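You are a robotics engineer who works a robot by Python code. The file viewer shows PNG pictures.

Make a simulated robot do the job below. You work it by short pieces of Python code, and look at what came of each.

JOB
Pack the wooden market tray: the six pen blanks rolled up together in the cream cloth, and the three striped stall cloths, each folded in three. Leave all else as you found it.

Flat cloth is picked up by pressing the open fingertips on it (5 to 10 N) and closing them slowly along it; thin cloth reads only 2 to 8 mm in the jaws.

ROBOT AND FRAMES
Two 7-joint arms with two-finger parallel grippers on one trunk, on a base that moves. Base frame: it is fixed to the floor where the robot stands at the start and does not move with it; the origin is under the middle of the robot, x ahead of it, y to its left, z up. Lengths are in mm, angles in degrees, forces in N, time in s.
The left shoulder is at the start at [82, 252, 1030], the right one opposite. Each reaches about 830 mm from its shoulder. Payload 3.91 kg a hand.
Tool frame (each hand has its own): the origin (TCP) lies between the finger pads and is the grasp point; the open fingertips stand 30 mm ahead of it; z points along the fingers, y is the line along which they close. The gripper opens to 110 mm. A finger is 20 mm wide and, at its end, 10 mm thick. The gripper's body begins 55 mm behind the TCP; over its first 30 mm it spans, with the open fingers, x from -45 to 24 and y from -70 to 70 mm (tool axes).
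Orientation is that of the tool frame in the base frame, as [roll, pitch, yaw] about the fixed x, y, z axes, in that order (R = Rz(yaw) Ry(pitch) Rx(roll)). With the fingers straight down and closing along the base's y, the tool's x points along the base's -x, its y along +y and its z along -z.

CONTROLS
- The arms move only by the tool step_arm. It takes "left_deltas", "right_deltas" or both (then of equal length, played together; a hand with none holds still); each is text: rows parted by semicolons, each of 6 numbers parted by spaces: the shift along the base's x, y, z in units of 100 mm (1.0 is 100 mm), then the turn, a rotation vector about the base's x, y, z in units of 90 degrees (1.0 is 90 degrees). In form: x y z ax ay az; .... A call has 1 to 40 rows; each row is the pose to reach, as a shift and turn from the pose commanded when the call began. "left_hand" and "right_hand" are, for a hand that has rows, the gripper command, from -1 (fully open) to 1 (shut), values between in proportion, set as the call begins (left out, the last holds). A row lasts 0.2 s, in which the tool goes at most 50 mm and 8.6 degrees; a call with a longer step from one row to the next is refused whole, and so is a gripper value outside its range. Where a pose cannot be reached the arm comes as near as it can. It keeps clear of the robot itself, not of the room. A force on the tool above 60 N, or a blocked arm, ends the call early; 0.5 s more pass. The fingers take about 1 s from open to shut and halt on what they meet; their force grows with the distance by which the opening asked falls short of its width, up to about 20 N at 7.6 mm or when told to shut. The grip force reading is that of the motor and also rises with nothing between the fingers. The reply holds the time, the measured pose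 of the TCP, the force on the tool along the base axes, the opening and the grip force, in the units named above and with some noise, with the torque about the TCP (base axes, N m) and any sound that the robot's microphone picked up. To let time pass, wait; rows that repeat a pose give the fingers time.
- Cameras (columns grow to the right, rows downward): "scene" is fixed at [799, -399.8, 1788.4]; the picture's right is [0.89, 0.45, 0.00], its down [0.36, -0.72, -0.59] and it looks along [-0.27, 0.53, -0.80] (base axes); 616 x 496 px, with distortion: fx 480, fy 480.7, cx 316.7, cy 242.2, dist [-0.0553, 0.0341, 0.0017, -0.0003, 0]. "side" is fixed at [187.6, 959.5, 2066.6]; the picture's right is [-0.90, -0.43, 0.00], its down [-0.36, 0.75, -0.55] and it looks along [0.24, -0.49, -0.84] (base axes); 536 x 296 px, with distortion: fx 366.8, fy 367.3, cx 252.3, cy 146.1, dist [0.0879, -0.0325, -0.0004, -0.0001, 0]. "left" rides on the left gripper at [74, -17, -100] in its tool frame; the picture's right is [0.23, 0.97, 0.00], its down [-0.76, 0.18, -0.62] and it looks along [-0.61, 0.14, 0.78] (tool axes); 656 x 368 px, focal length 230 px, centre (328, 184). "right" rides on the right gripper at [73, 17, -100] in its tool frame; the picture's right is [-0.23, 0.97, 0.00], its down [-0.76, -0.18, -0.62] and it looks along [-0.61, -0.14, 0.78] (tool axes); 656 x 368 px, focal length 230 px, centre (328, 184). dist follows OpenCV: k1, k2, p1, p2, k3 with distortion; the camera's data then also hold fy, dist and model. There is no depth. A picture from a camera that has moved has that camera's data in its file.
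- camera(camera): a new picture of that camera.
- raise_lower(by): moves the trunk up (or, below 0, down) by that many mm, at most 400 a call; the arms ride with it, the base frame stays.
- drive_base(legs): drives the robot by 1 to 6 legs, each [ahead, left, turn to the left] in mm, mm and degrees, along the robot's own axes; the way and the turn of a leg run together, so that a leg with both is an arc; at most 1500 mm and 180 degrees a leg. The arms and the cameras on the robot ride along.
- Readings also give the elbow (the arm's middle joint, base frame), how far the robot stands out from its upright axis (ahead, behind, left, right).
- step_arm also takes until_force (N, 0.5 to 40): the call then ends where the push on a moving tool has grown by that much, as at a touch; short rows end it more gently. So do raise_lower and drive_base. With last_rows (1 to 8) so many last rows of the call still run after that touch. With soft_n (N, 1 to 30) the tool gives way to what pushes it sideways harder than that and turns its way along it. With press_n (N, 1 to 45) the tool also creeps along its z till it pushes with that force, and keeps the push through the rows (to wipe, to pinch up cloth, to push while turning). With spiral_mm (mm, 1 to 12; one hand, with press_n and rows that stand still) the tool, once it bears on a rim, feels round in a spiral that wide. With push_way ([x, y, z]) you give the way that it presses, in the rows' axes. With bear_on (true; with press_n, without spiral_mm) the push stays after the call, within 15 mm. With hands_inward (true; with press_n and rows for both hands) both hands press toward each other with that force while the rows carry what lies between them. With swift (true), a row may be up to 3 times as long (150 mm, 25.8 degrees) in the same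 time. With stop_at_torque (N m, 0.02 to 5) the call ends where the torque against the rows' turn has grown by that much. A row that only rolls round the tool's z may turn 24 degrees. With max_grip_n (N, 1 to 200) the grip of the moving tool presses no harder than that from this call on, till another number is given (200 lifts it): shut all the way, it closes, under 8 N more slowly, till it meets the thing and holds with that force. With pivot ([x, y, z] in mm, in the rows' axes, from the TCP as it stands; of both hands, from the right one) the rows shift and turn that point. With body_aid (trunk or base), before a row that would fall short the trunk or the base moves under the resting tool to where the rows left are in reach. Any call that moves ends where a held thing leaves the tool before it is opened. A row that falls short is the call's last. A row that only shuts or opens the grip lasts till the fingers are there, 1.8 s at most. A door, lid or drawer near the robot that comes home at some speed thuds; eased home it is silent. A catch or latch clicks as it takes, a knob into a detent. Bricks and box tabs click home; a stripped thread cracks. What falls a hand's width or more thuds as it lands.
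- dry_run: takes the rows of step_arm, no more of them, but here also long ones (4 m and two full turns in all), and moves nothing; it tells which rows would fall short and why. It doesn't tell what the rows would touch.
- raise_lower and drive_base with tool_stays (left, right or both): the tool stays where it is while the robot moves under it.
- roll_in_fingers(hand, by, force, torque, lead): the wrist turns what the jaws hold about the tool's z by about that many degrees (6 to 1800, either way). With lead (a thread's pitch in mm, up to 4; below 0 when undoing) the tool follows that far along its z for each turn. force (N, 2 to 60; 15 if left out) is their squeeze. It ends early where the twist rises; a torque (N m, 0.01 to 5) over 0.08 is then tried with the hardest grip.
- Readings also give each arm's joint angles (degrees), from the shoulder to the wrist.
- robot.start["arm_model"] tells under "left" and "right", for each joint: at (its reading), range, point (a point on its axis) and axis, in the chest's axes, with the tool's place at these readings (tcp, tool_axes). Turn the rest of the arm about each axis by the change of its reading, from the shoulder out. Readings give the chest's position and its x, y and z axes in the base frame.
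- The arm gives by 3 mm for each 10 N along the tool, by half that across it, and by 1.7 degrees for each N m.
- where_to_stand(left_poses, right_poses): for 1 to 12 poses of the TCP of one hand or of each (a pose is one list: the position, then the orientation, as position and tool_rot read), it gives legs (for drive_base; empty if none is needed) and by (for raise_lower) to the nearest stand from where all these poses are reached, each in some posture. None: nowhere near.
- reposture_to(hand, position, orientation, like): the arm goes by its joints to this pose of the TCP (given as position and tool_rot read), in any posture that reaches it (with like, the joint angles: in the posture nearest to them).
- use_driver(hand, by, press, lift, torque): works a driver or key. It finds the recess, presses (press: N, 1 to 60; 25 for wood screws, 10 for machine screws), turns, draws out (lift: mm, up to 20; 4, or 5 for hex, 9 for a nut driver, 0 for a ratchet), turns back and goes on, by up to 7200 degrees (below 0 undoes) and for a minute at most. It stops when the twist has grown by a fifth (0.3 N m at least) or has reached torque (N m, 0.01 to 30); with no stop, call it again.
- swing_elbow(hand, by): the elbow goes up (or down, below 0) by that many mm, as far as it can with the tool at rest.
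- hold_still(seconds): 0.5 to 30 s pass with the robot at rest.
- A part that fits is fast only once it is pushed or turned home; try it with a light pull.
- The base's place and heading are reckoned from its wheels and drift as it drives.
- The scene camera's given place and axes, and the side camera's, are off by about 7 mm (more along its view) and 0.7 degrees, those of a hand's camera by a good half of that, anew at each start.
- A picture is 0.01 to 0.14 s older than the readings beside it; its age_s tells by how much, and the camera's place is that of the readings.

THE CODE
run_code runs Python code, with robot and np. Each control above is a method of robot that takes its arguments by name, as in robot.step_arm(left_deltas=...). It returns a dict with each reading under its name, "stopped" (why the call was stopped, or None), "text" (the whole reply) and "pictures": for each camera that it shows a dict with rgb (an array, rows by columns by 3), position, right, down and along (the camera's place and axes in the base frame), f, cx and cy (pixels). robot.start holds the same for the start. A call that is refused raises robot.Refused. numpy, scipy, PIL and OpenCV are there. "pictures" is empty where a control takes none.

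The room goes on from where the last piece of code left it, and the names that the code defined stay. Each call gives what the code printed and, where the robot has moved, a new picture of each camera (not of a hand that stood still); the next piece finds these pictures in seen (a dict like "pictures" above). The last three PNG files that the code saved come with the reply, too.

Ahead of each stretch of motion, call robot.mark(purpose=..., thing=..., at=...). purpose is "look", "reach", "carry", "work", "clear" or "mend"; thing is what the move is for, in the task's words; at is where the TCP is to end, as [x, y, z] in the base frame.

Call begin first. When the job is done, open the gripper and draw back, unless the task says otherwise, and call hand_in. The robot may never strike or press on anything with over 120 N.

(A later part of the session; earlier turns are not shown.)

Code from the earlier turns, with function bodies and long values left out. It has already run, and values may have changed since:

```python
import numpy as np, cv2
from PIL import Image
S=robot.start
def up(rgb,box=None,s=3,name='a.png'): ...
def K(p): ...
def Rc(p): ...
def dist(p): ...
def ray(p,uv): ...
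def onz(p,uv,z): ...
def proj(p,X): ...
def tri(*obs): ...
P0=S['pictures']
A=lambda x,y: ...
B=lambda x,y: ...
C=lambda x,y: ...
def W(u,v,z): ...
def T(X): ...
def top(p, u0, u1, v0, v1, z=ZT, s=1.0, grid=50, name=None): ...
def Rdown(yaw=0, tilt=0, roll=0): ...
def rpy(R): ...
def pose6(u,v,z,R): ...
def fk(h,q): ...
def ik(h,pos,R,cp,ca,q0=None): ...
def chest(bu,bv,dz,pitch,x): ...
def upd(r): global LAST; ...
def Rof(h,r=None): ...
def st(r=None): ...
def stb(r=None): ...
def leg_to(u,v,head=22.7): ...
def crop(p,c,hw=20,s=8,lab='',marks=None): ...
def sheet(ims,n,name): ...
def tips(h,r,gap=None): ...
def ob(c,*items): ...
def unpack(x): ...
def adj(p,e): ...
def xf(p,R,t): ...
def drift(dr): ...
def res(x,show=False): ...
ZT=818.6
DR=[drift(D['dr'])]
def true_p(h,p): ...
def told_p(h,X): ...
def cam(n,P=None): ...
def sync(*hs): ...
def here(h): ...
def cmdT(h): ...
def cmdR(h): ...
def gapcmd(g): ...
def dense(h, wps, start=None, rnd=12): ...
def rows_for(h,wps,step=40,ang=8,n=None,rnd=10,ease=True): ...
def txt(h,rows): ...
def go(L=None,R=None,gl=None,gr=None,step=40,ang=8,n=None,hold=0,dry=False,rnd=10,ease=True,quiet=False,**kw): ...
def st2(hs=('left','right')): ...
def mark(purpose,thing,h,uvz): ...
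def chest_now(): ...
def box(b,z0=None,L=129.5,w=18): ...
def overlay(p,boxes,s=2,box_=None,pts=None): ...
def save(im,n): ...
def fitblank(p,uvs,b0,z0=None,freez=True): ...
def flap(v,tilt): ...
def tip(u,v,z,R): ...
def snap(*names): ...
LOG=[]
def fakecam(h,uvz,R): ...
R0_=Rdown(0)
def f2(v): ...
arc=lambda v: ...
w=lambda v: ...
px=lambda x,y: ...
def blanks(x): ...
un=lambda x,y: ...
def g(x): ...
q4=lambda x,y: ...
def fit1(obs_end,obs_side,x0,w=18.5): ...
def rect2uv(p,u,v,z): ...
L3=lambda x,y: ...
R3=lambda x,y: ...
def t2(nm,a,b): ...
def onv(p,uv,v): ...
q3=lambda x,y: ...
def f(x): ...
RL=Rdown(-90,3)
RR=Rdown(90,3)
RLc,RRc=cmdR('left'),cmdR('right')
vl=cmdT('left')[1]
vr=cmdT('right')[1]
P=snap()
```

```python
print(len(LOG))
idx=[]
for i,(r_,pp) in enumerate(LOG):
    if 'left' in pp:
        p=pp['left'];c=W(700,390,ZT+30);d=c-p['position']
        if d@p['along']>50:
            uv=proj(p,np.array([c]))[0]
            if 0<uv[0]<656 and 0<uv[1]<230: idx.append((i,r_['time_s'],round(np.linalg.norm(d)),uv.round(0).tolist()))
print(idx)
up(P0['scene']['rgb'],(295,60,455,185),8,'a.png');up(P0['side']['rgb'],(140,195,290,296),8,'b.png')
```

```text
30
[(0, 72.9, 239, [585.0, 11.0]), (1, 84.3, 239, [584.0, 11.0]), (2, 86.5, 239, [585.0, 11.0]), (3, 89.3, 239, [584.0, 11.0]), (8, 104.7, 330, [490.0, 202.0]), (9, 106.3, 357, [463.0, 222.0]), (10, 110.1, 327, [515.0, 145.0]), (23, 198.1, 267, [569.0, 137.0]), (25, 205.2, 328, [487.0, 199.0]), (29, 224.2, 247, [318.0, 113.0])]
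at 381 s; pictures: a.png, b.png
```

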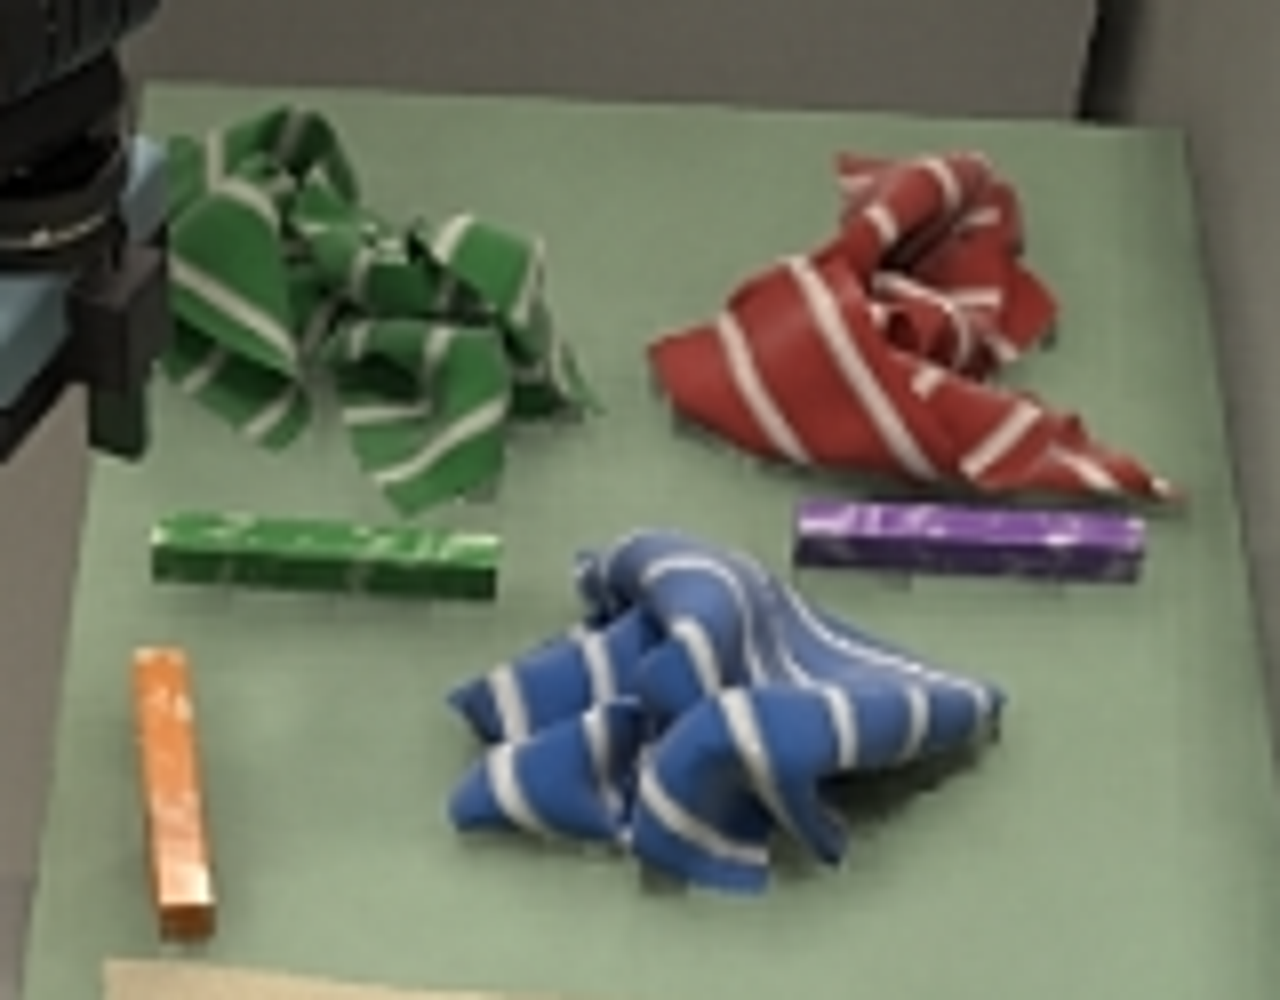

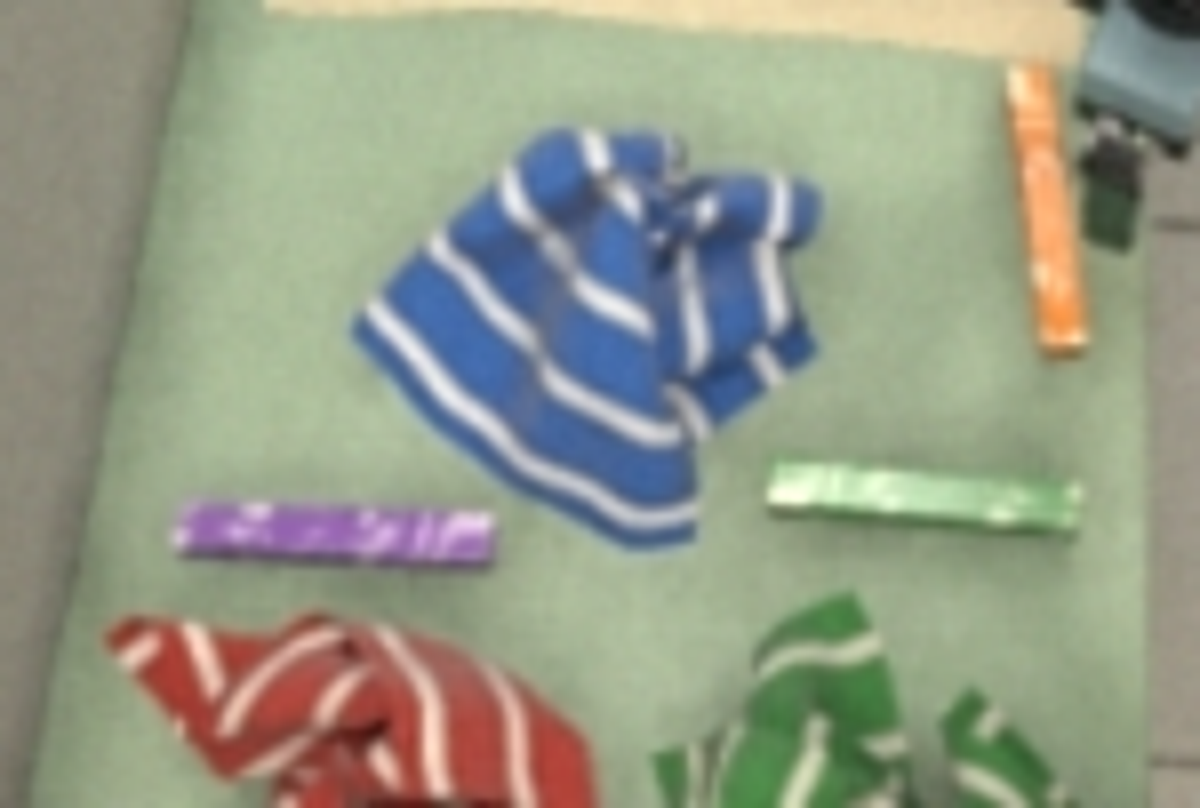

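```python
ims=[]
for i,bx in ((29,(190,0,430,180)),(25,(416,110,656,290)),(23,(416,50,656,230)),(10,(416,60,656,240))):
    ims.append(np.array(Image.fromarray(LOG[i][1]['left']['rgb']).crop(bx).resize((840,630),Image.BICUBIC)))
sheet(ims,2,'a.png')
print([T(LOG[i][1]['left']['position']).round(0) for i in (29,25,23,10)])
```

```text
[array([ 611.,  380., 1079.]), array([471., 168., 924.]), array([ 689.,  185., 1020.]), array([ 674.,  163., 1083.])]
at 381 s; pictures: a.png
```

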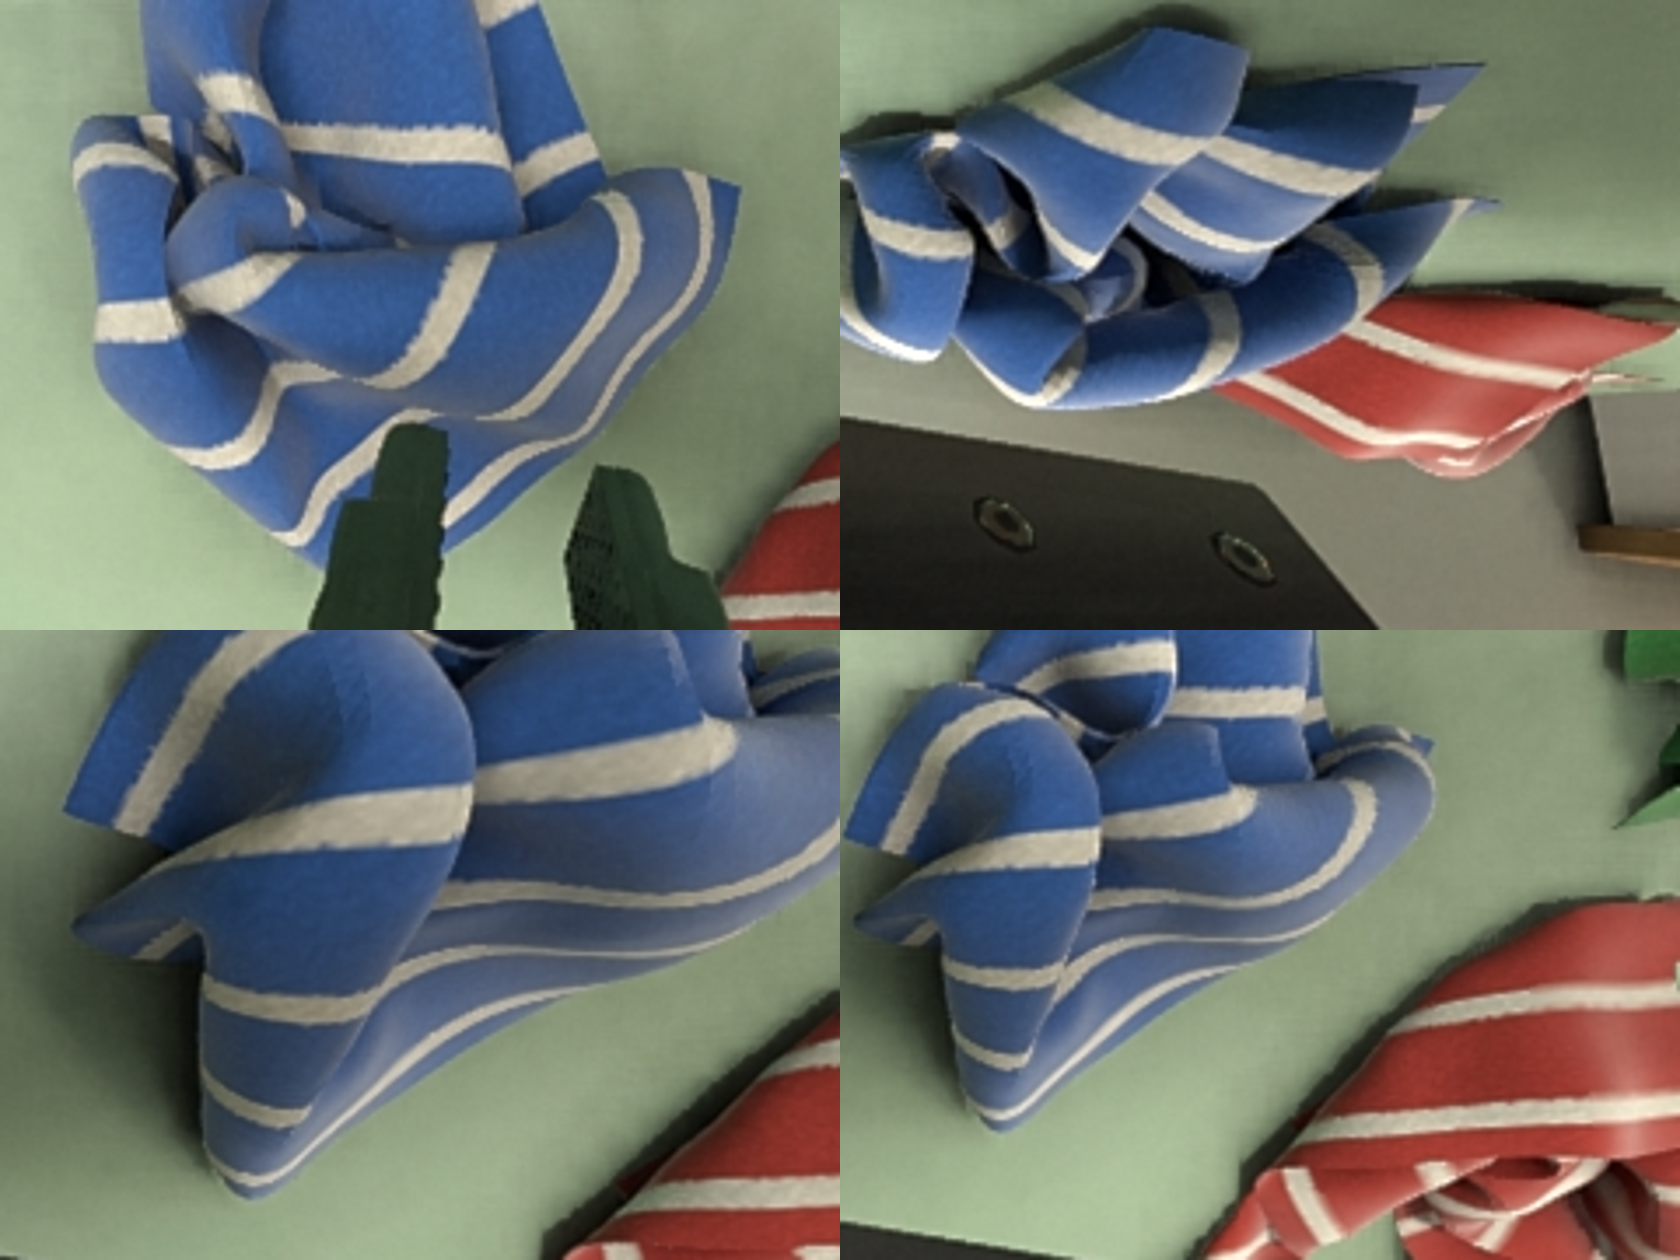

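```python
Lw=[((600,-100,1010),Rdown(-50,5)),((650,300,1010),Rdown(-10,5)),((672,440,965),R0_)]
go(L=Lw,dry=True,step=48)
mark('reach','blue striped cloth, corner','left',(672,440,965))
r=go(L=Lw,gl=32,step=48)
P=snap()
up(P['left']['rgb'],None,2.2,'a.png')
sheet([top(cam(n,P),560,860,260,540,z=ZT+5,s=2.5) for n in('left','side','scene')],3,'c.png')
print(robot.start['arm_model']['left'] if 0 else [ (j['range']) for j in robot.start['arm_model']['left']['joints']] if 'joints' in robot.start['arm_model']['left'] else robot.start['arm_model']['left'].keys())
```

```text
dry 17 every row is in reach
t 384.7 stopped None ["left joints allow a turn about the tool's z of: [160.0, -170.0]"]
  left [672.1 441.4 965.3] F [ 0.5  0.1 -0.1] gap 32.1 gf 0.1 q [ 88  81 -82  76  90 -81  -6]
dict_keys(['at', 'range', 'point', 'axis', 'slides', 'tcp', 'tool_axes'])
at 385 s; pictures: scene, left, side, a.png
```

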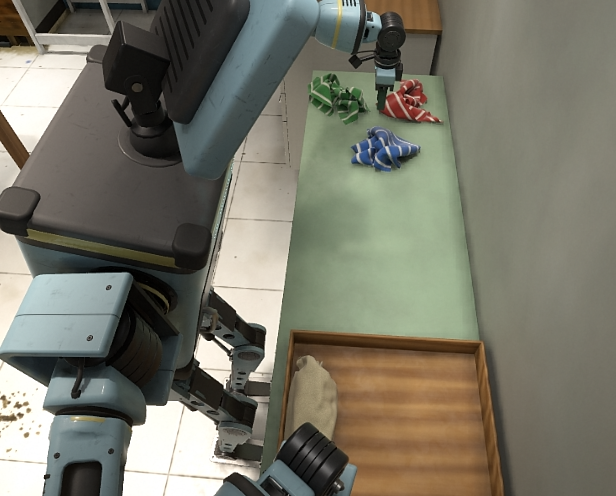

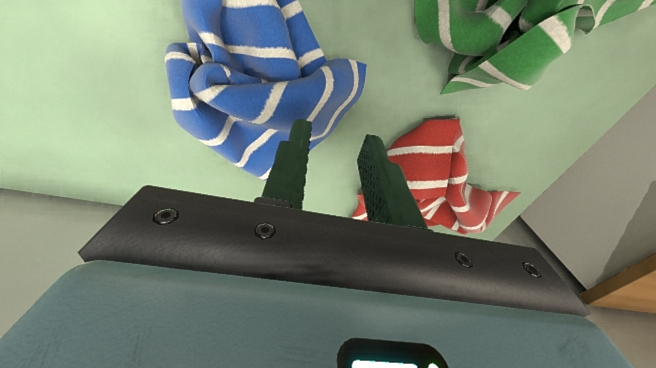

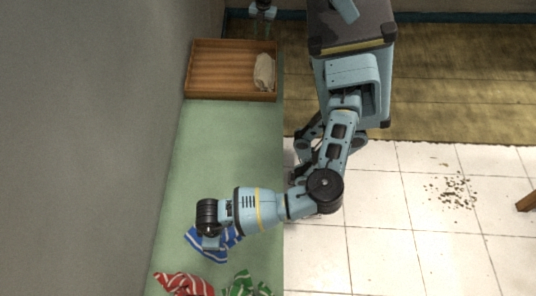

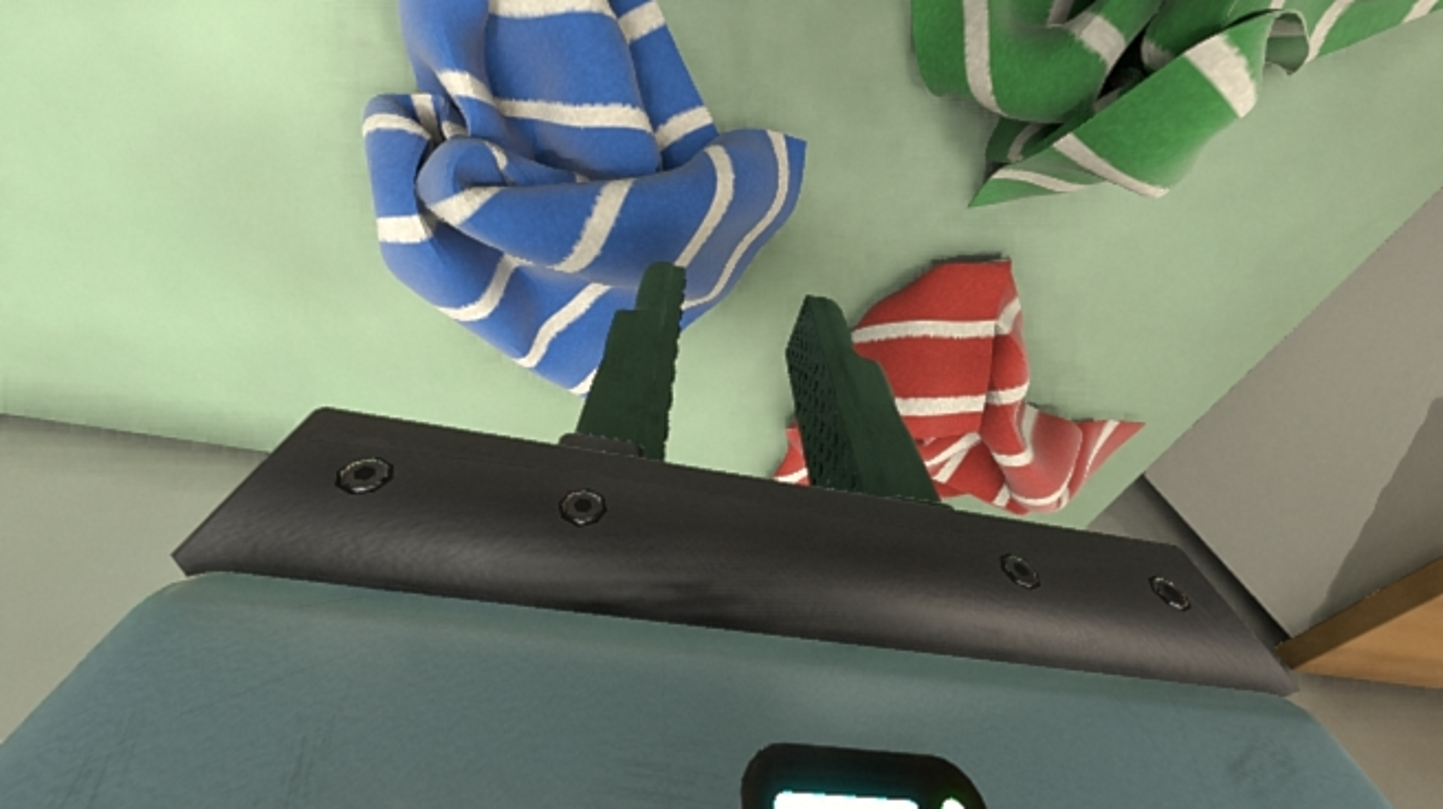

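```python
print(S['arm_model']['left']['range'])
old=cam('left',LOG[29][1])
DR[0]=drift([6.4,-0.6,-0.19]);sync()
cl=cam('left',P)
a22=lambda x,y:(x/2.2,y/2.2)
for nm,qo,qn in [('A',(190+740/3.5,186/3.5),a22(806,141)),('stripe1@e2',(190+695/3.5,170/3.5),a22(777,132)),('stripe2@e2',(190+612/3.5,193/3.5),a22(714,146)),('green corner',(943/2,166/2),a22(968,207)),('red corner',(1085/2,363/2),a22(1144,423)),('red c2',(980/2,211/2),a22(1011,260))]:
    X,e=tri((old,qo),(cl,qn));print(nm,T(X).round(1),np.round(e,1),T(onz(cl,qn,ZT+2)).round(1),T(onz(old,qo,ZT+2)).round(1))
sheet([top(c,560,860,260,540,z=ZT+5,s=2.2) for c in(cl,old,cam('side',P0),cam('scene',P))],2,'c.png')
```

```text
[[-66.0, 170.0], [-23.0, 147.0], [-147.0, 147.0], [2.0, 144.0], [-164.0, 164.0], [-115.0, 115.0], [-172.0, 172.0]]
A [648.7 467.7 790.8] [0. 0.] [644.2 462.1 820.6] [646.1 458.6 820.6]
stripe1@e2 [648.1 452.9 789.9] [0.3 0.3] [643.8 448.9 820.6] [645.3 445.  820.6]
stripe2@e2 [655.  424.1 822.9] [0.3 0.3] [655.1 424.  820.6] [655.6 424.6 820.6]
green corner [659.6 561.8 787.6] [0. 0.] [653.4 544.3 820.6] [655.6 541.  820.6]
red corner [770.  769.6 779.5] [1. 1.] [747.1 719.5 820.6] [749.1 714.  820.6]
red c2 [676.6 591.7 799.5] [0.8 0.8] [671.6 578.3 820.6] [672.  574.9 820.6]
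at 385 s; pictures: c.png
```

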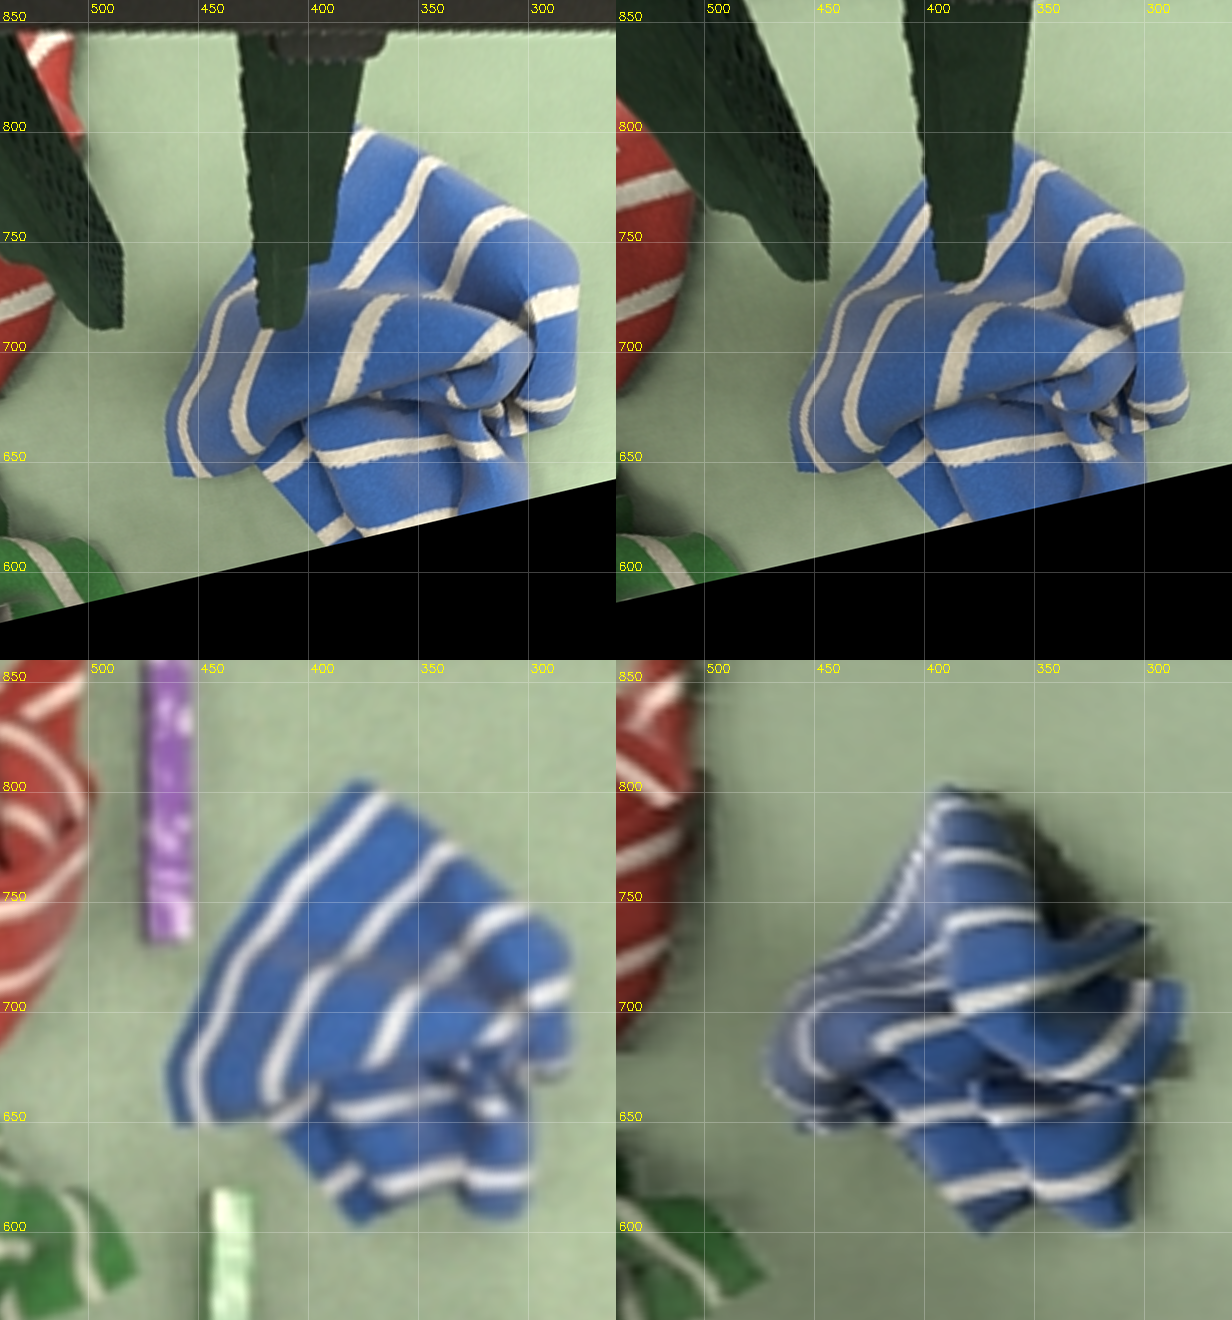

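```python
mark('reach','blue striped cloth, corner','left',tip(656,453,823,R0_)[0])
r=go(L=[tip(657,453,880,R0_),tip(656,453,825,R0_)],gl=28,step=30,quiet=True)
r=go(L=[],n=3,press_n=6)
P1=snap('left')
r=go(L=[],n=6,gl=0,press_n=6,max_grip_n=20)
P=snap('left')
sheet([cv2.resize(p['left']['rgb'][20:220,200:460],None,fx=3,fy=3,interpolation=cv2.INTER_CUBIC) for p in(P1,P)],2,'a.png')
```

```text
t 386.9 stopped None ["left joints allow a turn about the tool's z of: [160.0, -180.0]"]
  left [655.7 453.1 852.2] F [-0.4  0.2  7.1] gap 28.1 gf 0.1 q [ 75  77 -86  67  94 -64 -12]
t 388.7 stopped None ["left joints allow a turn about the tool's z of: [160.0, -180.0]"]
  left [656.4 452.3 852.3] F [ 0.5 -1.3  4.3] gap 0.0 gf 15.9 q [ 75  77 -86  67  94 -64 -12]
at 389 s; pictures: scene, left, side, a.png
```

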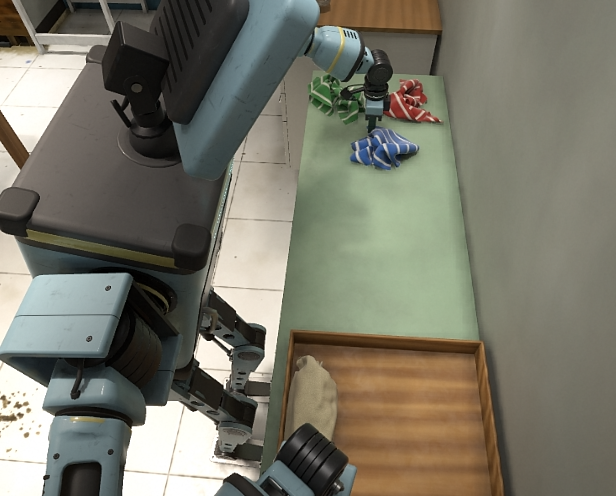

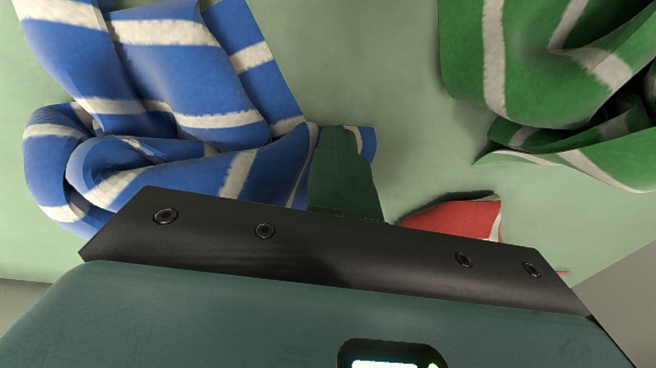

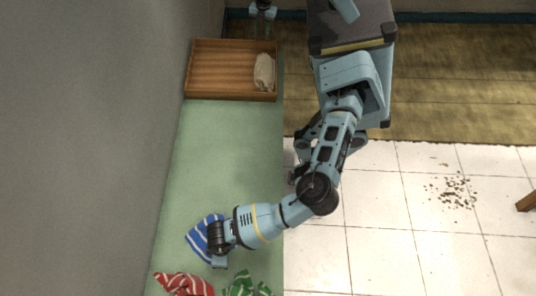

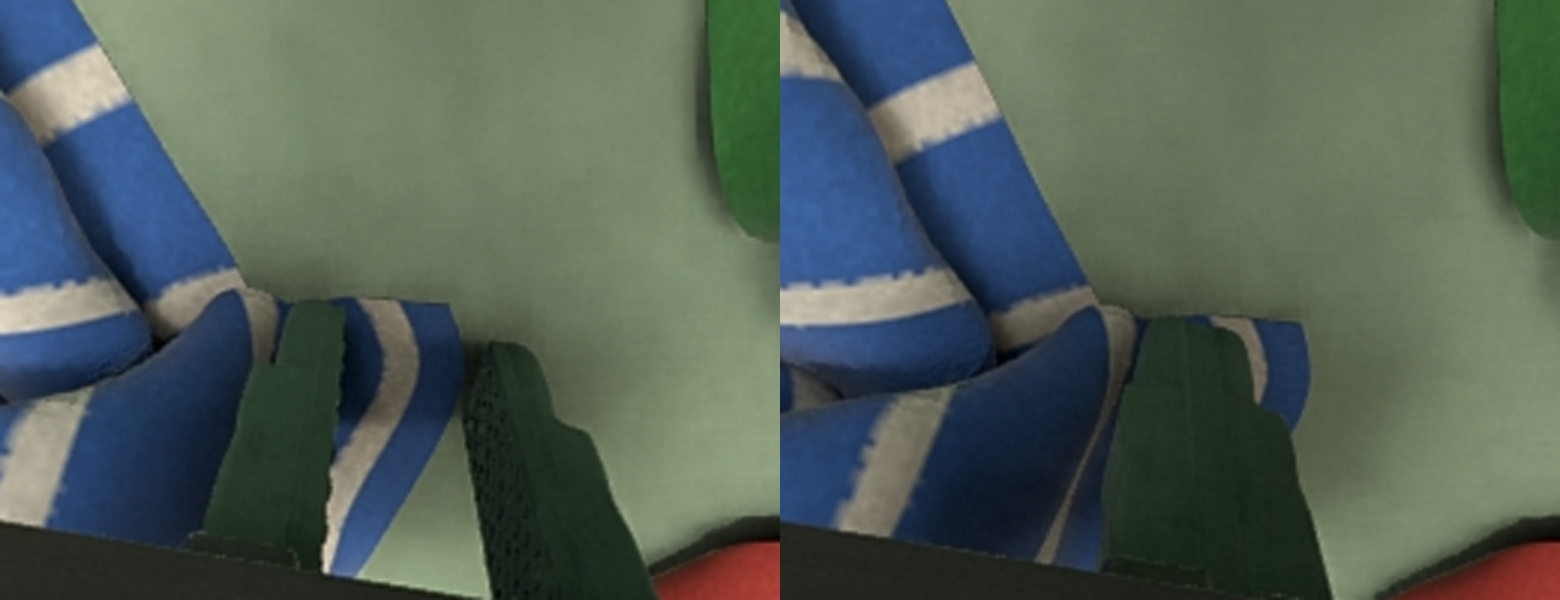

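```python
mark('mend','blue striped cloth, corner','left',tip(657,455,823,R0_)[0])
r=go(L=[tip(657,454,830,R0_)],n=1,quiet=True)
r=go(L=[tip(657,455,829,R0_)],gl=28,n=2,quiet=True)
r=go(L=[tip(657,455,823,R0_)],n=3,press_n=7)
P1=snap('left')
r=go(L=[],n=6,gl=0,press_n=7,max_grip_n=20)
P=snap('left')
sheet([cv2.resize(p['left']['rgb'][20:220,200:460],None,fx=3,fy=3,interpolation=cv2.INTER_CUBIC) for p in(P1,P)],2,'a.png')
```

```text
t 391.3 stopped None ["left joints allow a turn about the tool's z of: [160.0, -180.0]"]
  left [656.4 455.5 852.6] F [-0.6  0.3 12.5] gap 27.9 gf 0.2 q [ 75  76 -85  66  94 -65 -12]
t 397.5 stopped None ["left joints allow a turn about the tool's z of: [160.0, -180.0]"]
  left [656.9 455.2 852.6] F [ 0.1 -1.6  8.1] gap 0.0 gf 1.2 q [ 75  76 -85  66  94 -64 -12]
at 398 s; pictures: scene, side, a.png
```

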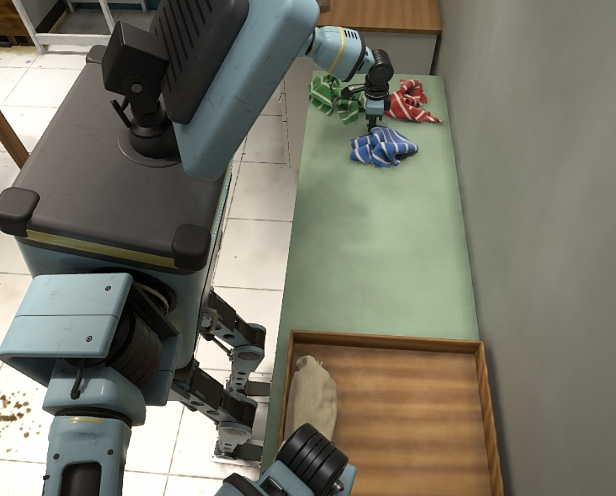

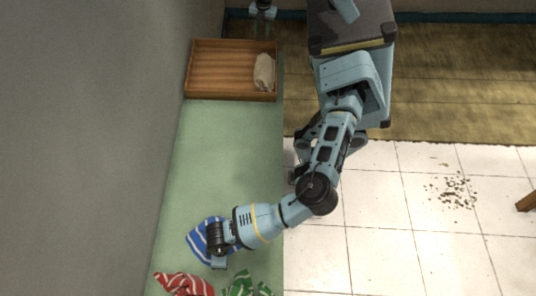

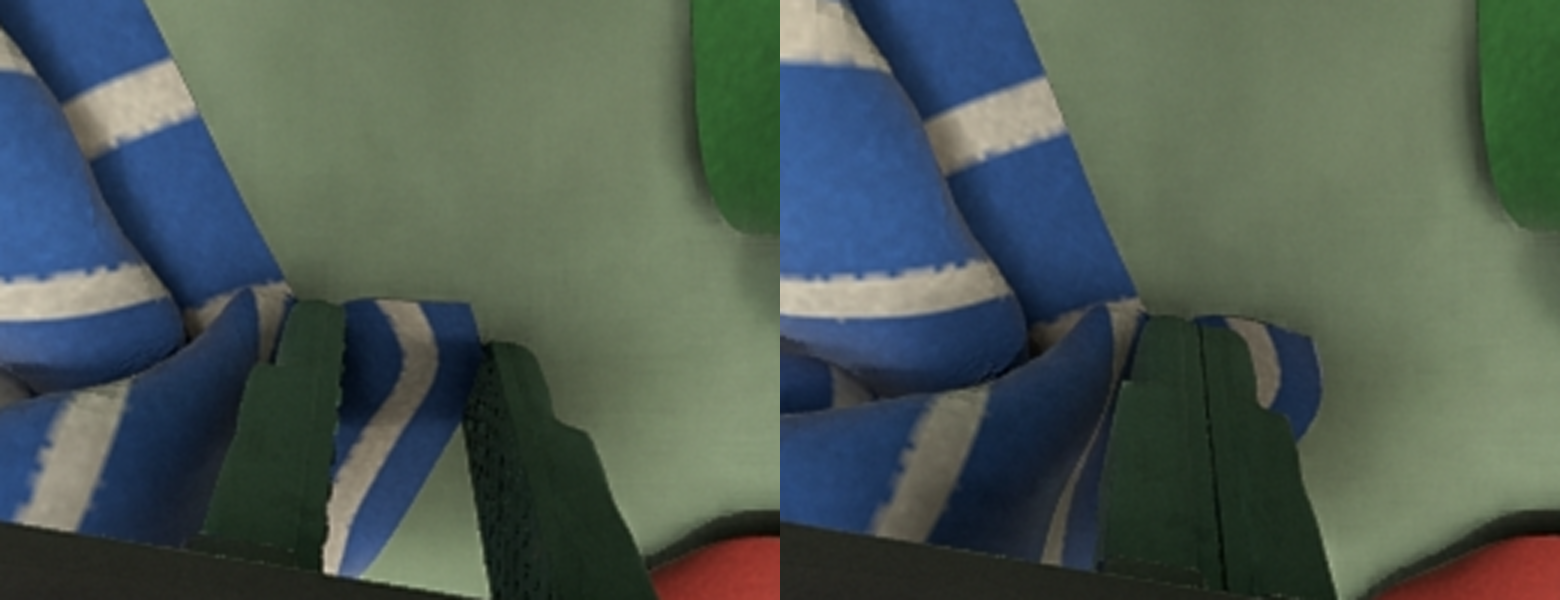

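```python
Rm6=Rdown(0,0,-6)
r=go(L=[tip(657,455,833,R0_)],n=1,quiet=True)
r=go(L=[tip(657,453,831,Rm6)],gl=26,n=2)
P1=snap('left')
cl=cam('left',P1)
sheet([cv2.resize(P1['left']['rgb'][20:220,200:460],None,fx=3,fy=3,interpolation=cv2.INTER_CUBIC),top(cl,600,700,400,504,z=ZT+2,s=6,grid=10)[:600,:600].copy()[:, :600].repeat(1,0) if 0 else np.pad(top(cl,600,700,400,500,z=ZT+2,s=6,grid=10),((0,0),(0,180),(0,0)))],2,'a.png')
```

```text
t 398.9 stopped None ["left joints allow a turn about the tool's z of: [150.0, -190.0]"]
  left [656.9 456.4 857.3] F [0.1 0.1 0.1] gap 26.0 gf 0.0 q [ 74  75 -83  60 101 -68 -19]
at 399 s; pictures: scene, left, side, a.png
```

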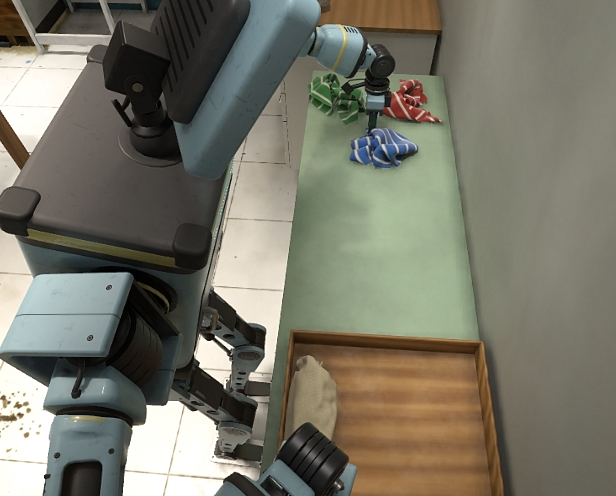

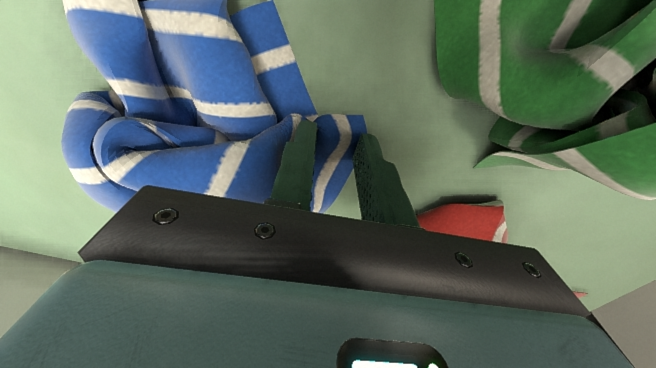

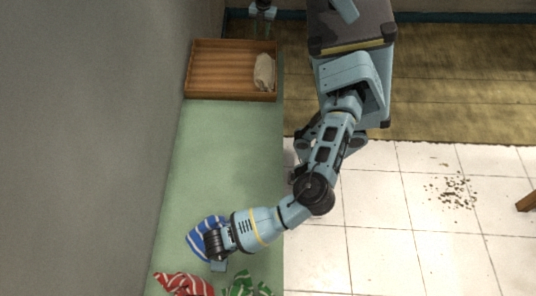

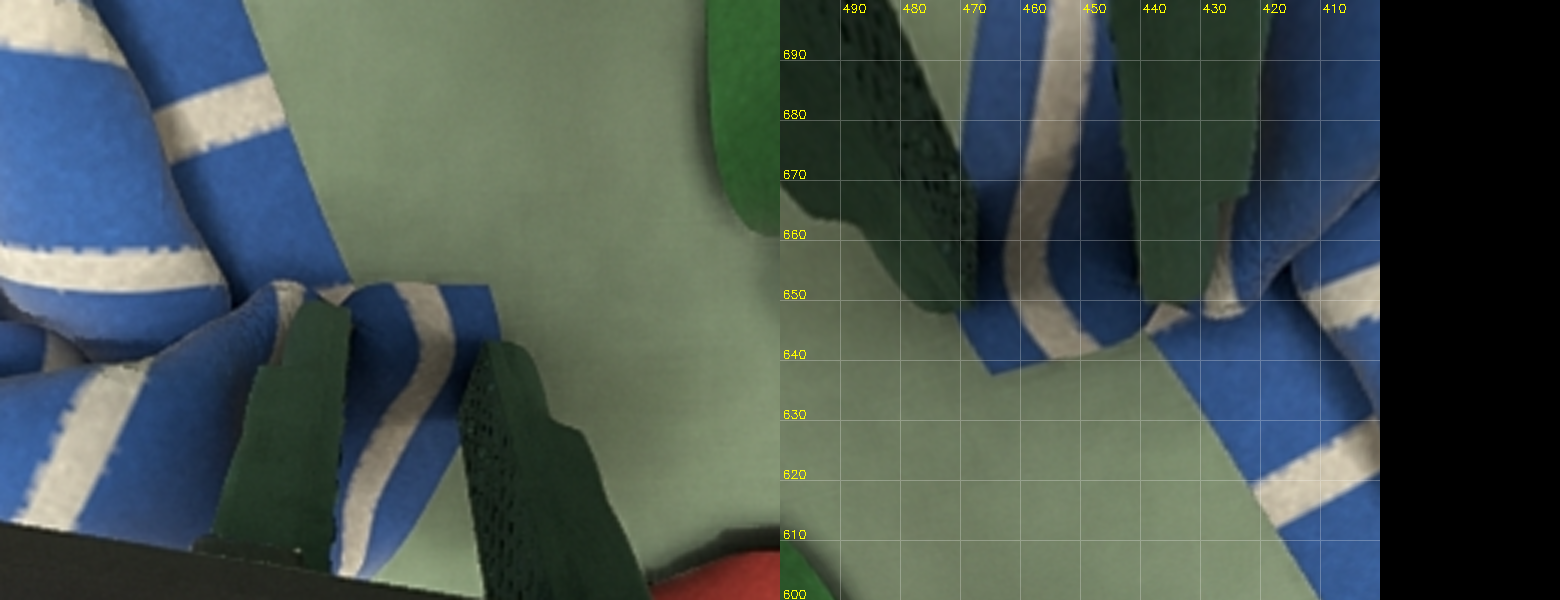

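```python
r=go(L=[tip(656,448,825,Rm6)],n=3,press_n=5)
P1=snap('left')
z=here('left')[2]-29.8
r=go(L=[tip(656,454,z,Rm6)],n=5,gl=0,press_n=5,max_grip_n=20)
P=snap('left')
sheet([cv2.resize(p['left']['rgb'][20:220,200:460],None,fx=3,fy=3,interpolation=cv2.INTER_CUBIC) for p in(P1,P)],2,'a.png')
```

```text
t 399.8 stopped None ["left joints allow a turn about the tool's z of: [150.0, -190.0]"]
  left [655.9 453.1 853.2] F [ 0.9  2.3 11.1] gap 26.2 gf 0.3 q [ 73  75 -83  61 100 -67 -18]
t 401.1 stopped None ["left joints allow a turn about the tool's z of: [150.0, -190.0]"]
  left [655.7 454.7 852. ] F [-0.3 -1.2  4.7] gap 0.4 gf 0.0 q [ 73  75 -82  60 102 -68 -20]
at 401 s; pictures: scene, left, side, a.png
```

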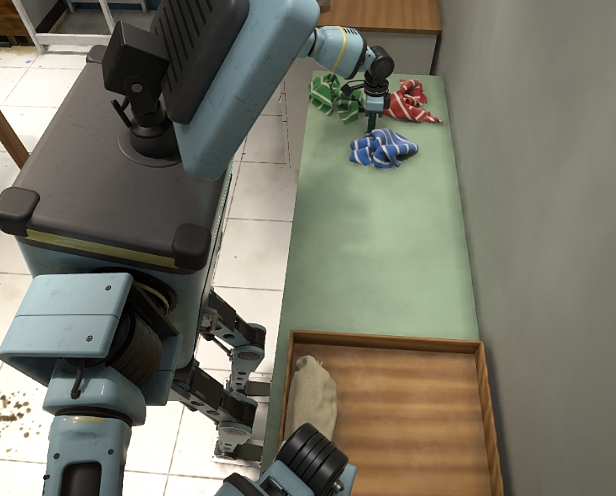

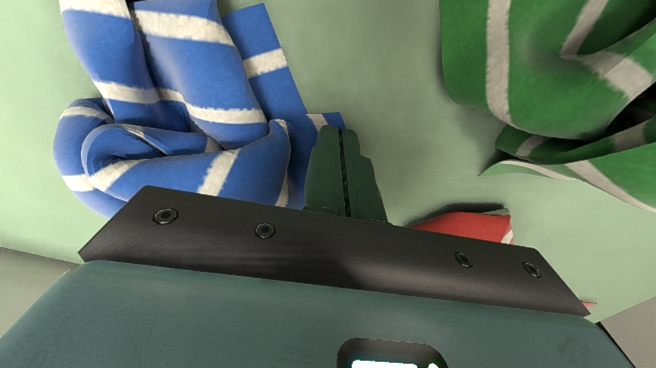

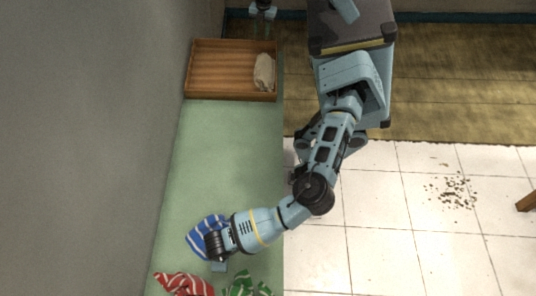

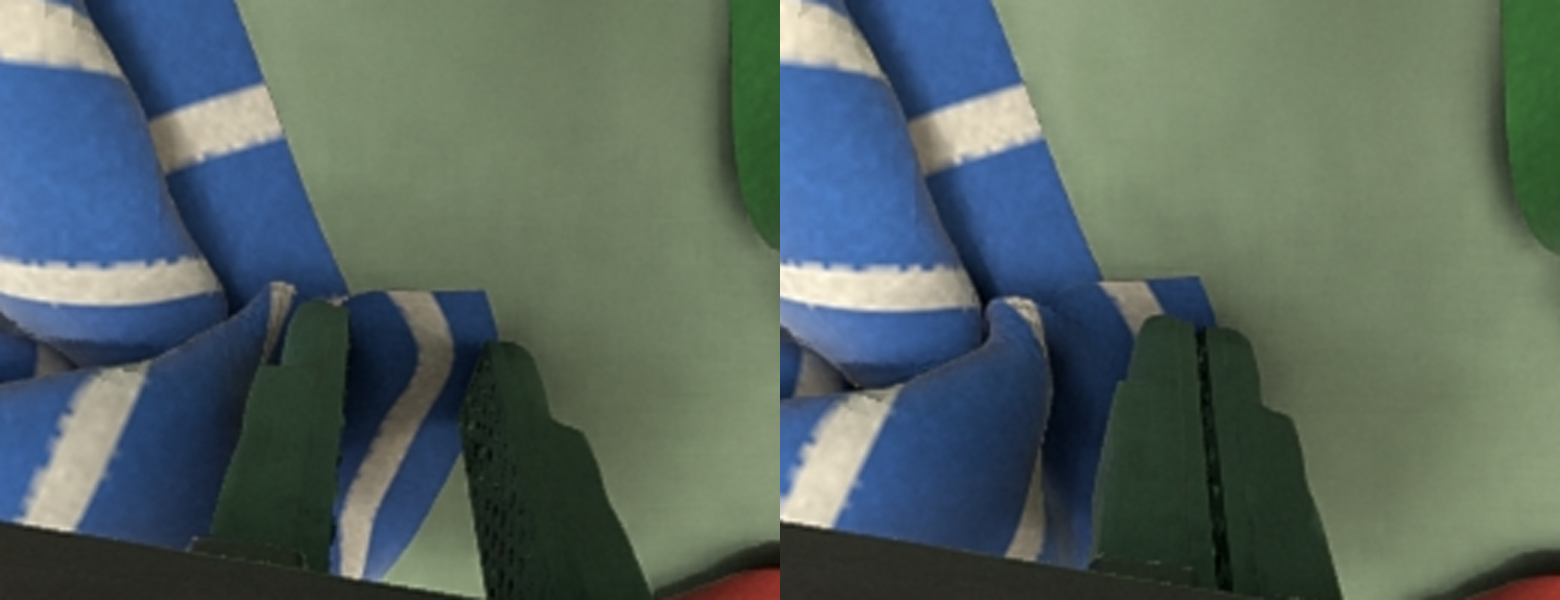

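```python
z=here('left')[2]-29.8
r=go(L=[tip(660,488,z,Rm6)],n=5,press_n=4)
r=go(L=[tip(658,482,838,R0_)],gl=30,n=3)
P1=snap('left')
cl=cam('left',P1)
sheet([cv2.resize(P1['left']['rgb'][20:220,200:460],None,fx=3,fy=3,interpolation=cv2.INTER_CUBIC),np.pad(top(cl,600,700,420,520,z=ZT+2,s=6,grid=10),((0,0),(0,180),(0,0)))],2,'a.png')
```

```text
t 402.5 stopped None ["left joints allow a turn about the tool's z of: [140.0, -200.0]"]
  left [660.1 491.1 851.9] F [ 0.3 -1.7  6.7] gap 0.2 gf 0.1 q [ 73  70 -81  45 103 -70 -29]
t 403.5 stopped None ["left joints allow a turn about the tool's z of: [150.0, -190.0]"]
  left [658.2 483.1 865.8] F [0.2 0.  0.1] gap 30.2 gf 0.1 q [ 75  75 -82  59  95 -67 -18]
at 404 s; pictures: scene, left, side, a.png
```

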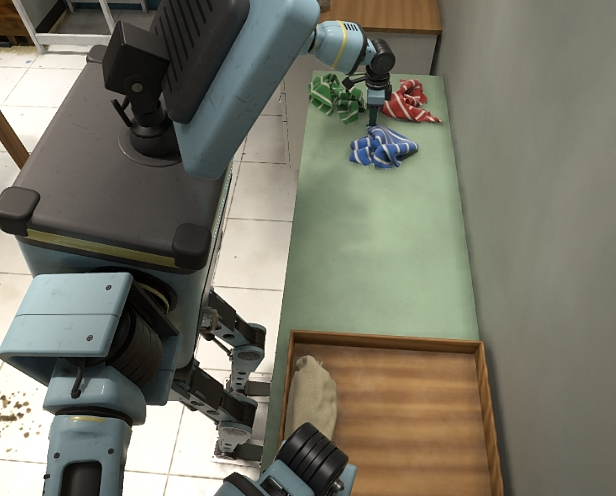

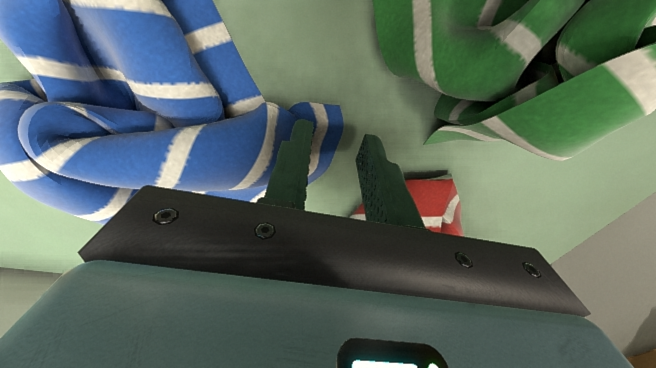

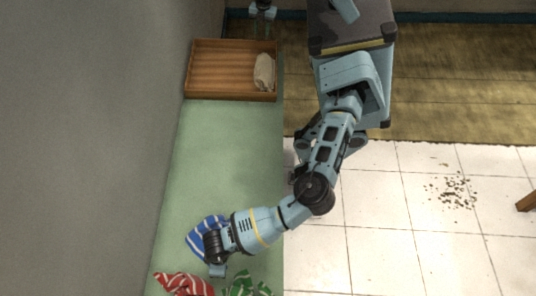

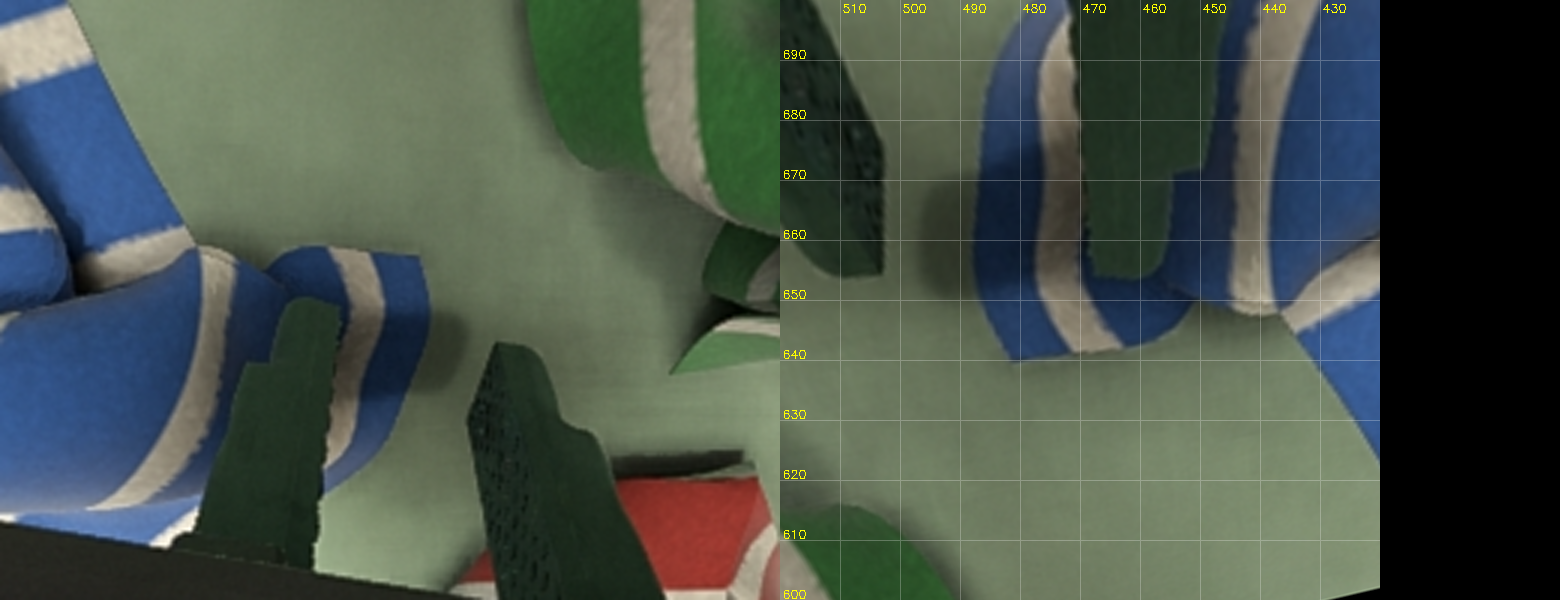

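```python
Rm1=Rdown(0,0,-1)
r=go(L=[tip(654,468,840,Rm1)],gl=24,n=2,quiet=True)
r=go(L=[tip(654,468,825,Rm1)],n=3,press_n=7)
P1=snap('left')
r=go(L=[],n=6,gl=0,press_n=7,max_grip_n=20)
P=snap('left')
sheet([cv2.resize(p['left']['rgb'][20:220,200:460],None,fx=3,fy=3,interpolation=cv2.INTER_CUBIC) for p in(P1,P)],2,'a.png')
```

```text
t 405.3 stopped None ["left joints allow a turn about the tool's z of: [150.0, -180.0]"]
  left [653.7 469.5 851.8] F [-1.1  1.7 15.3] gap 24.1 gf 0.0 q [ 72  75 -82  61  96 -66 -16]
t 407.5 stopped None ["left joints allow a turn about the tool's z of: [150.0, -180.0]"]
  left [654.4 468.9 852.2] F [ 0.8 -1.4  7.1] gap 1.7 gf 20.3 q [ 72  75 -82  61  96 -66 -16]
at 407 s; pictures: scene, left, side, a.png
```

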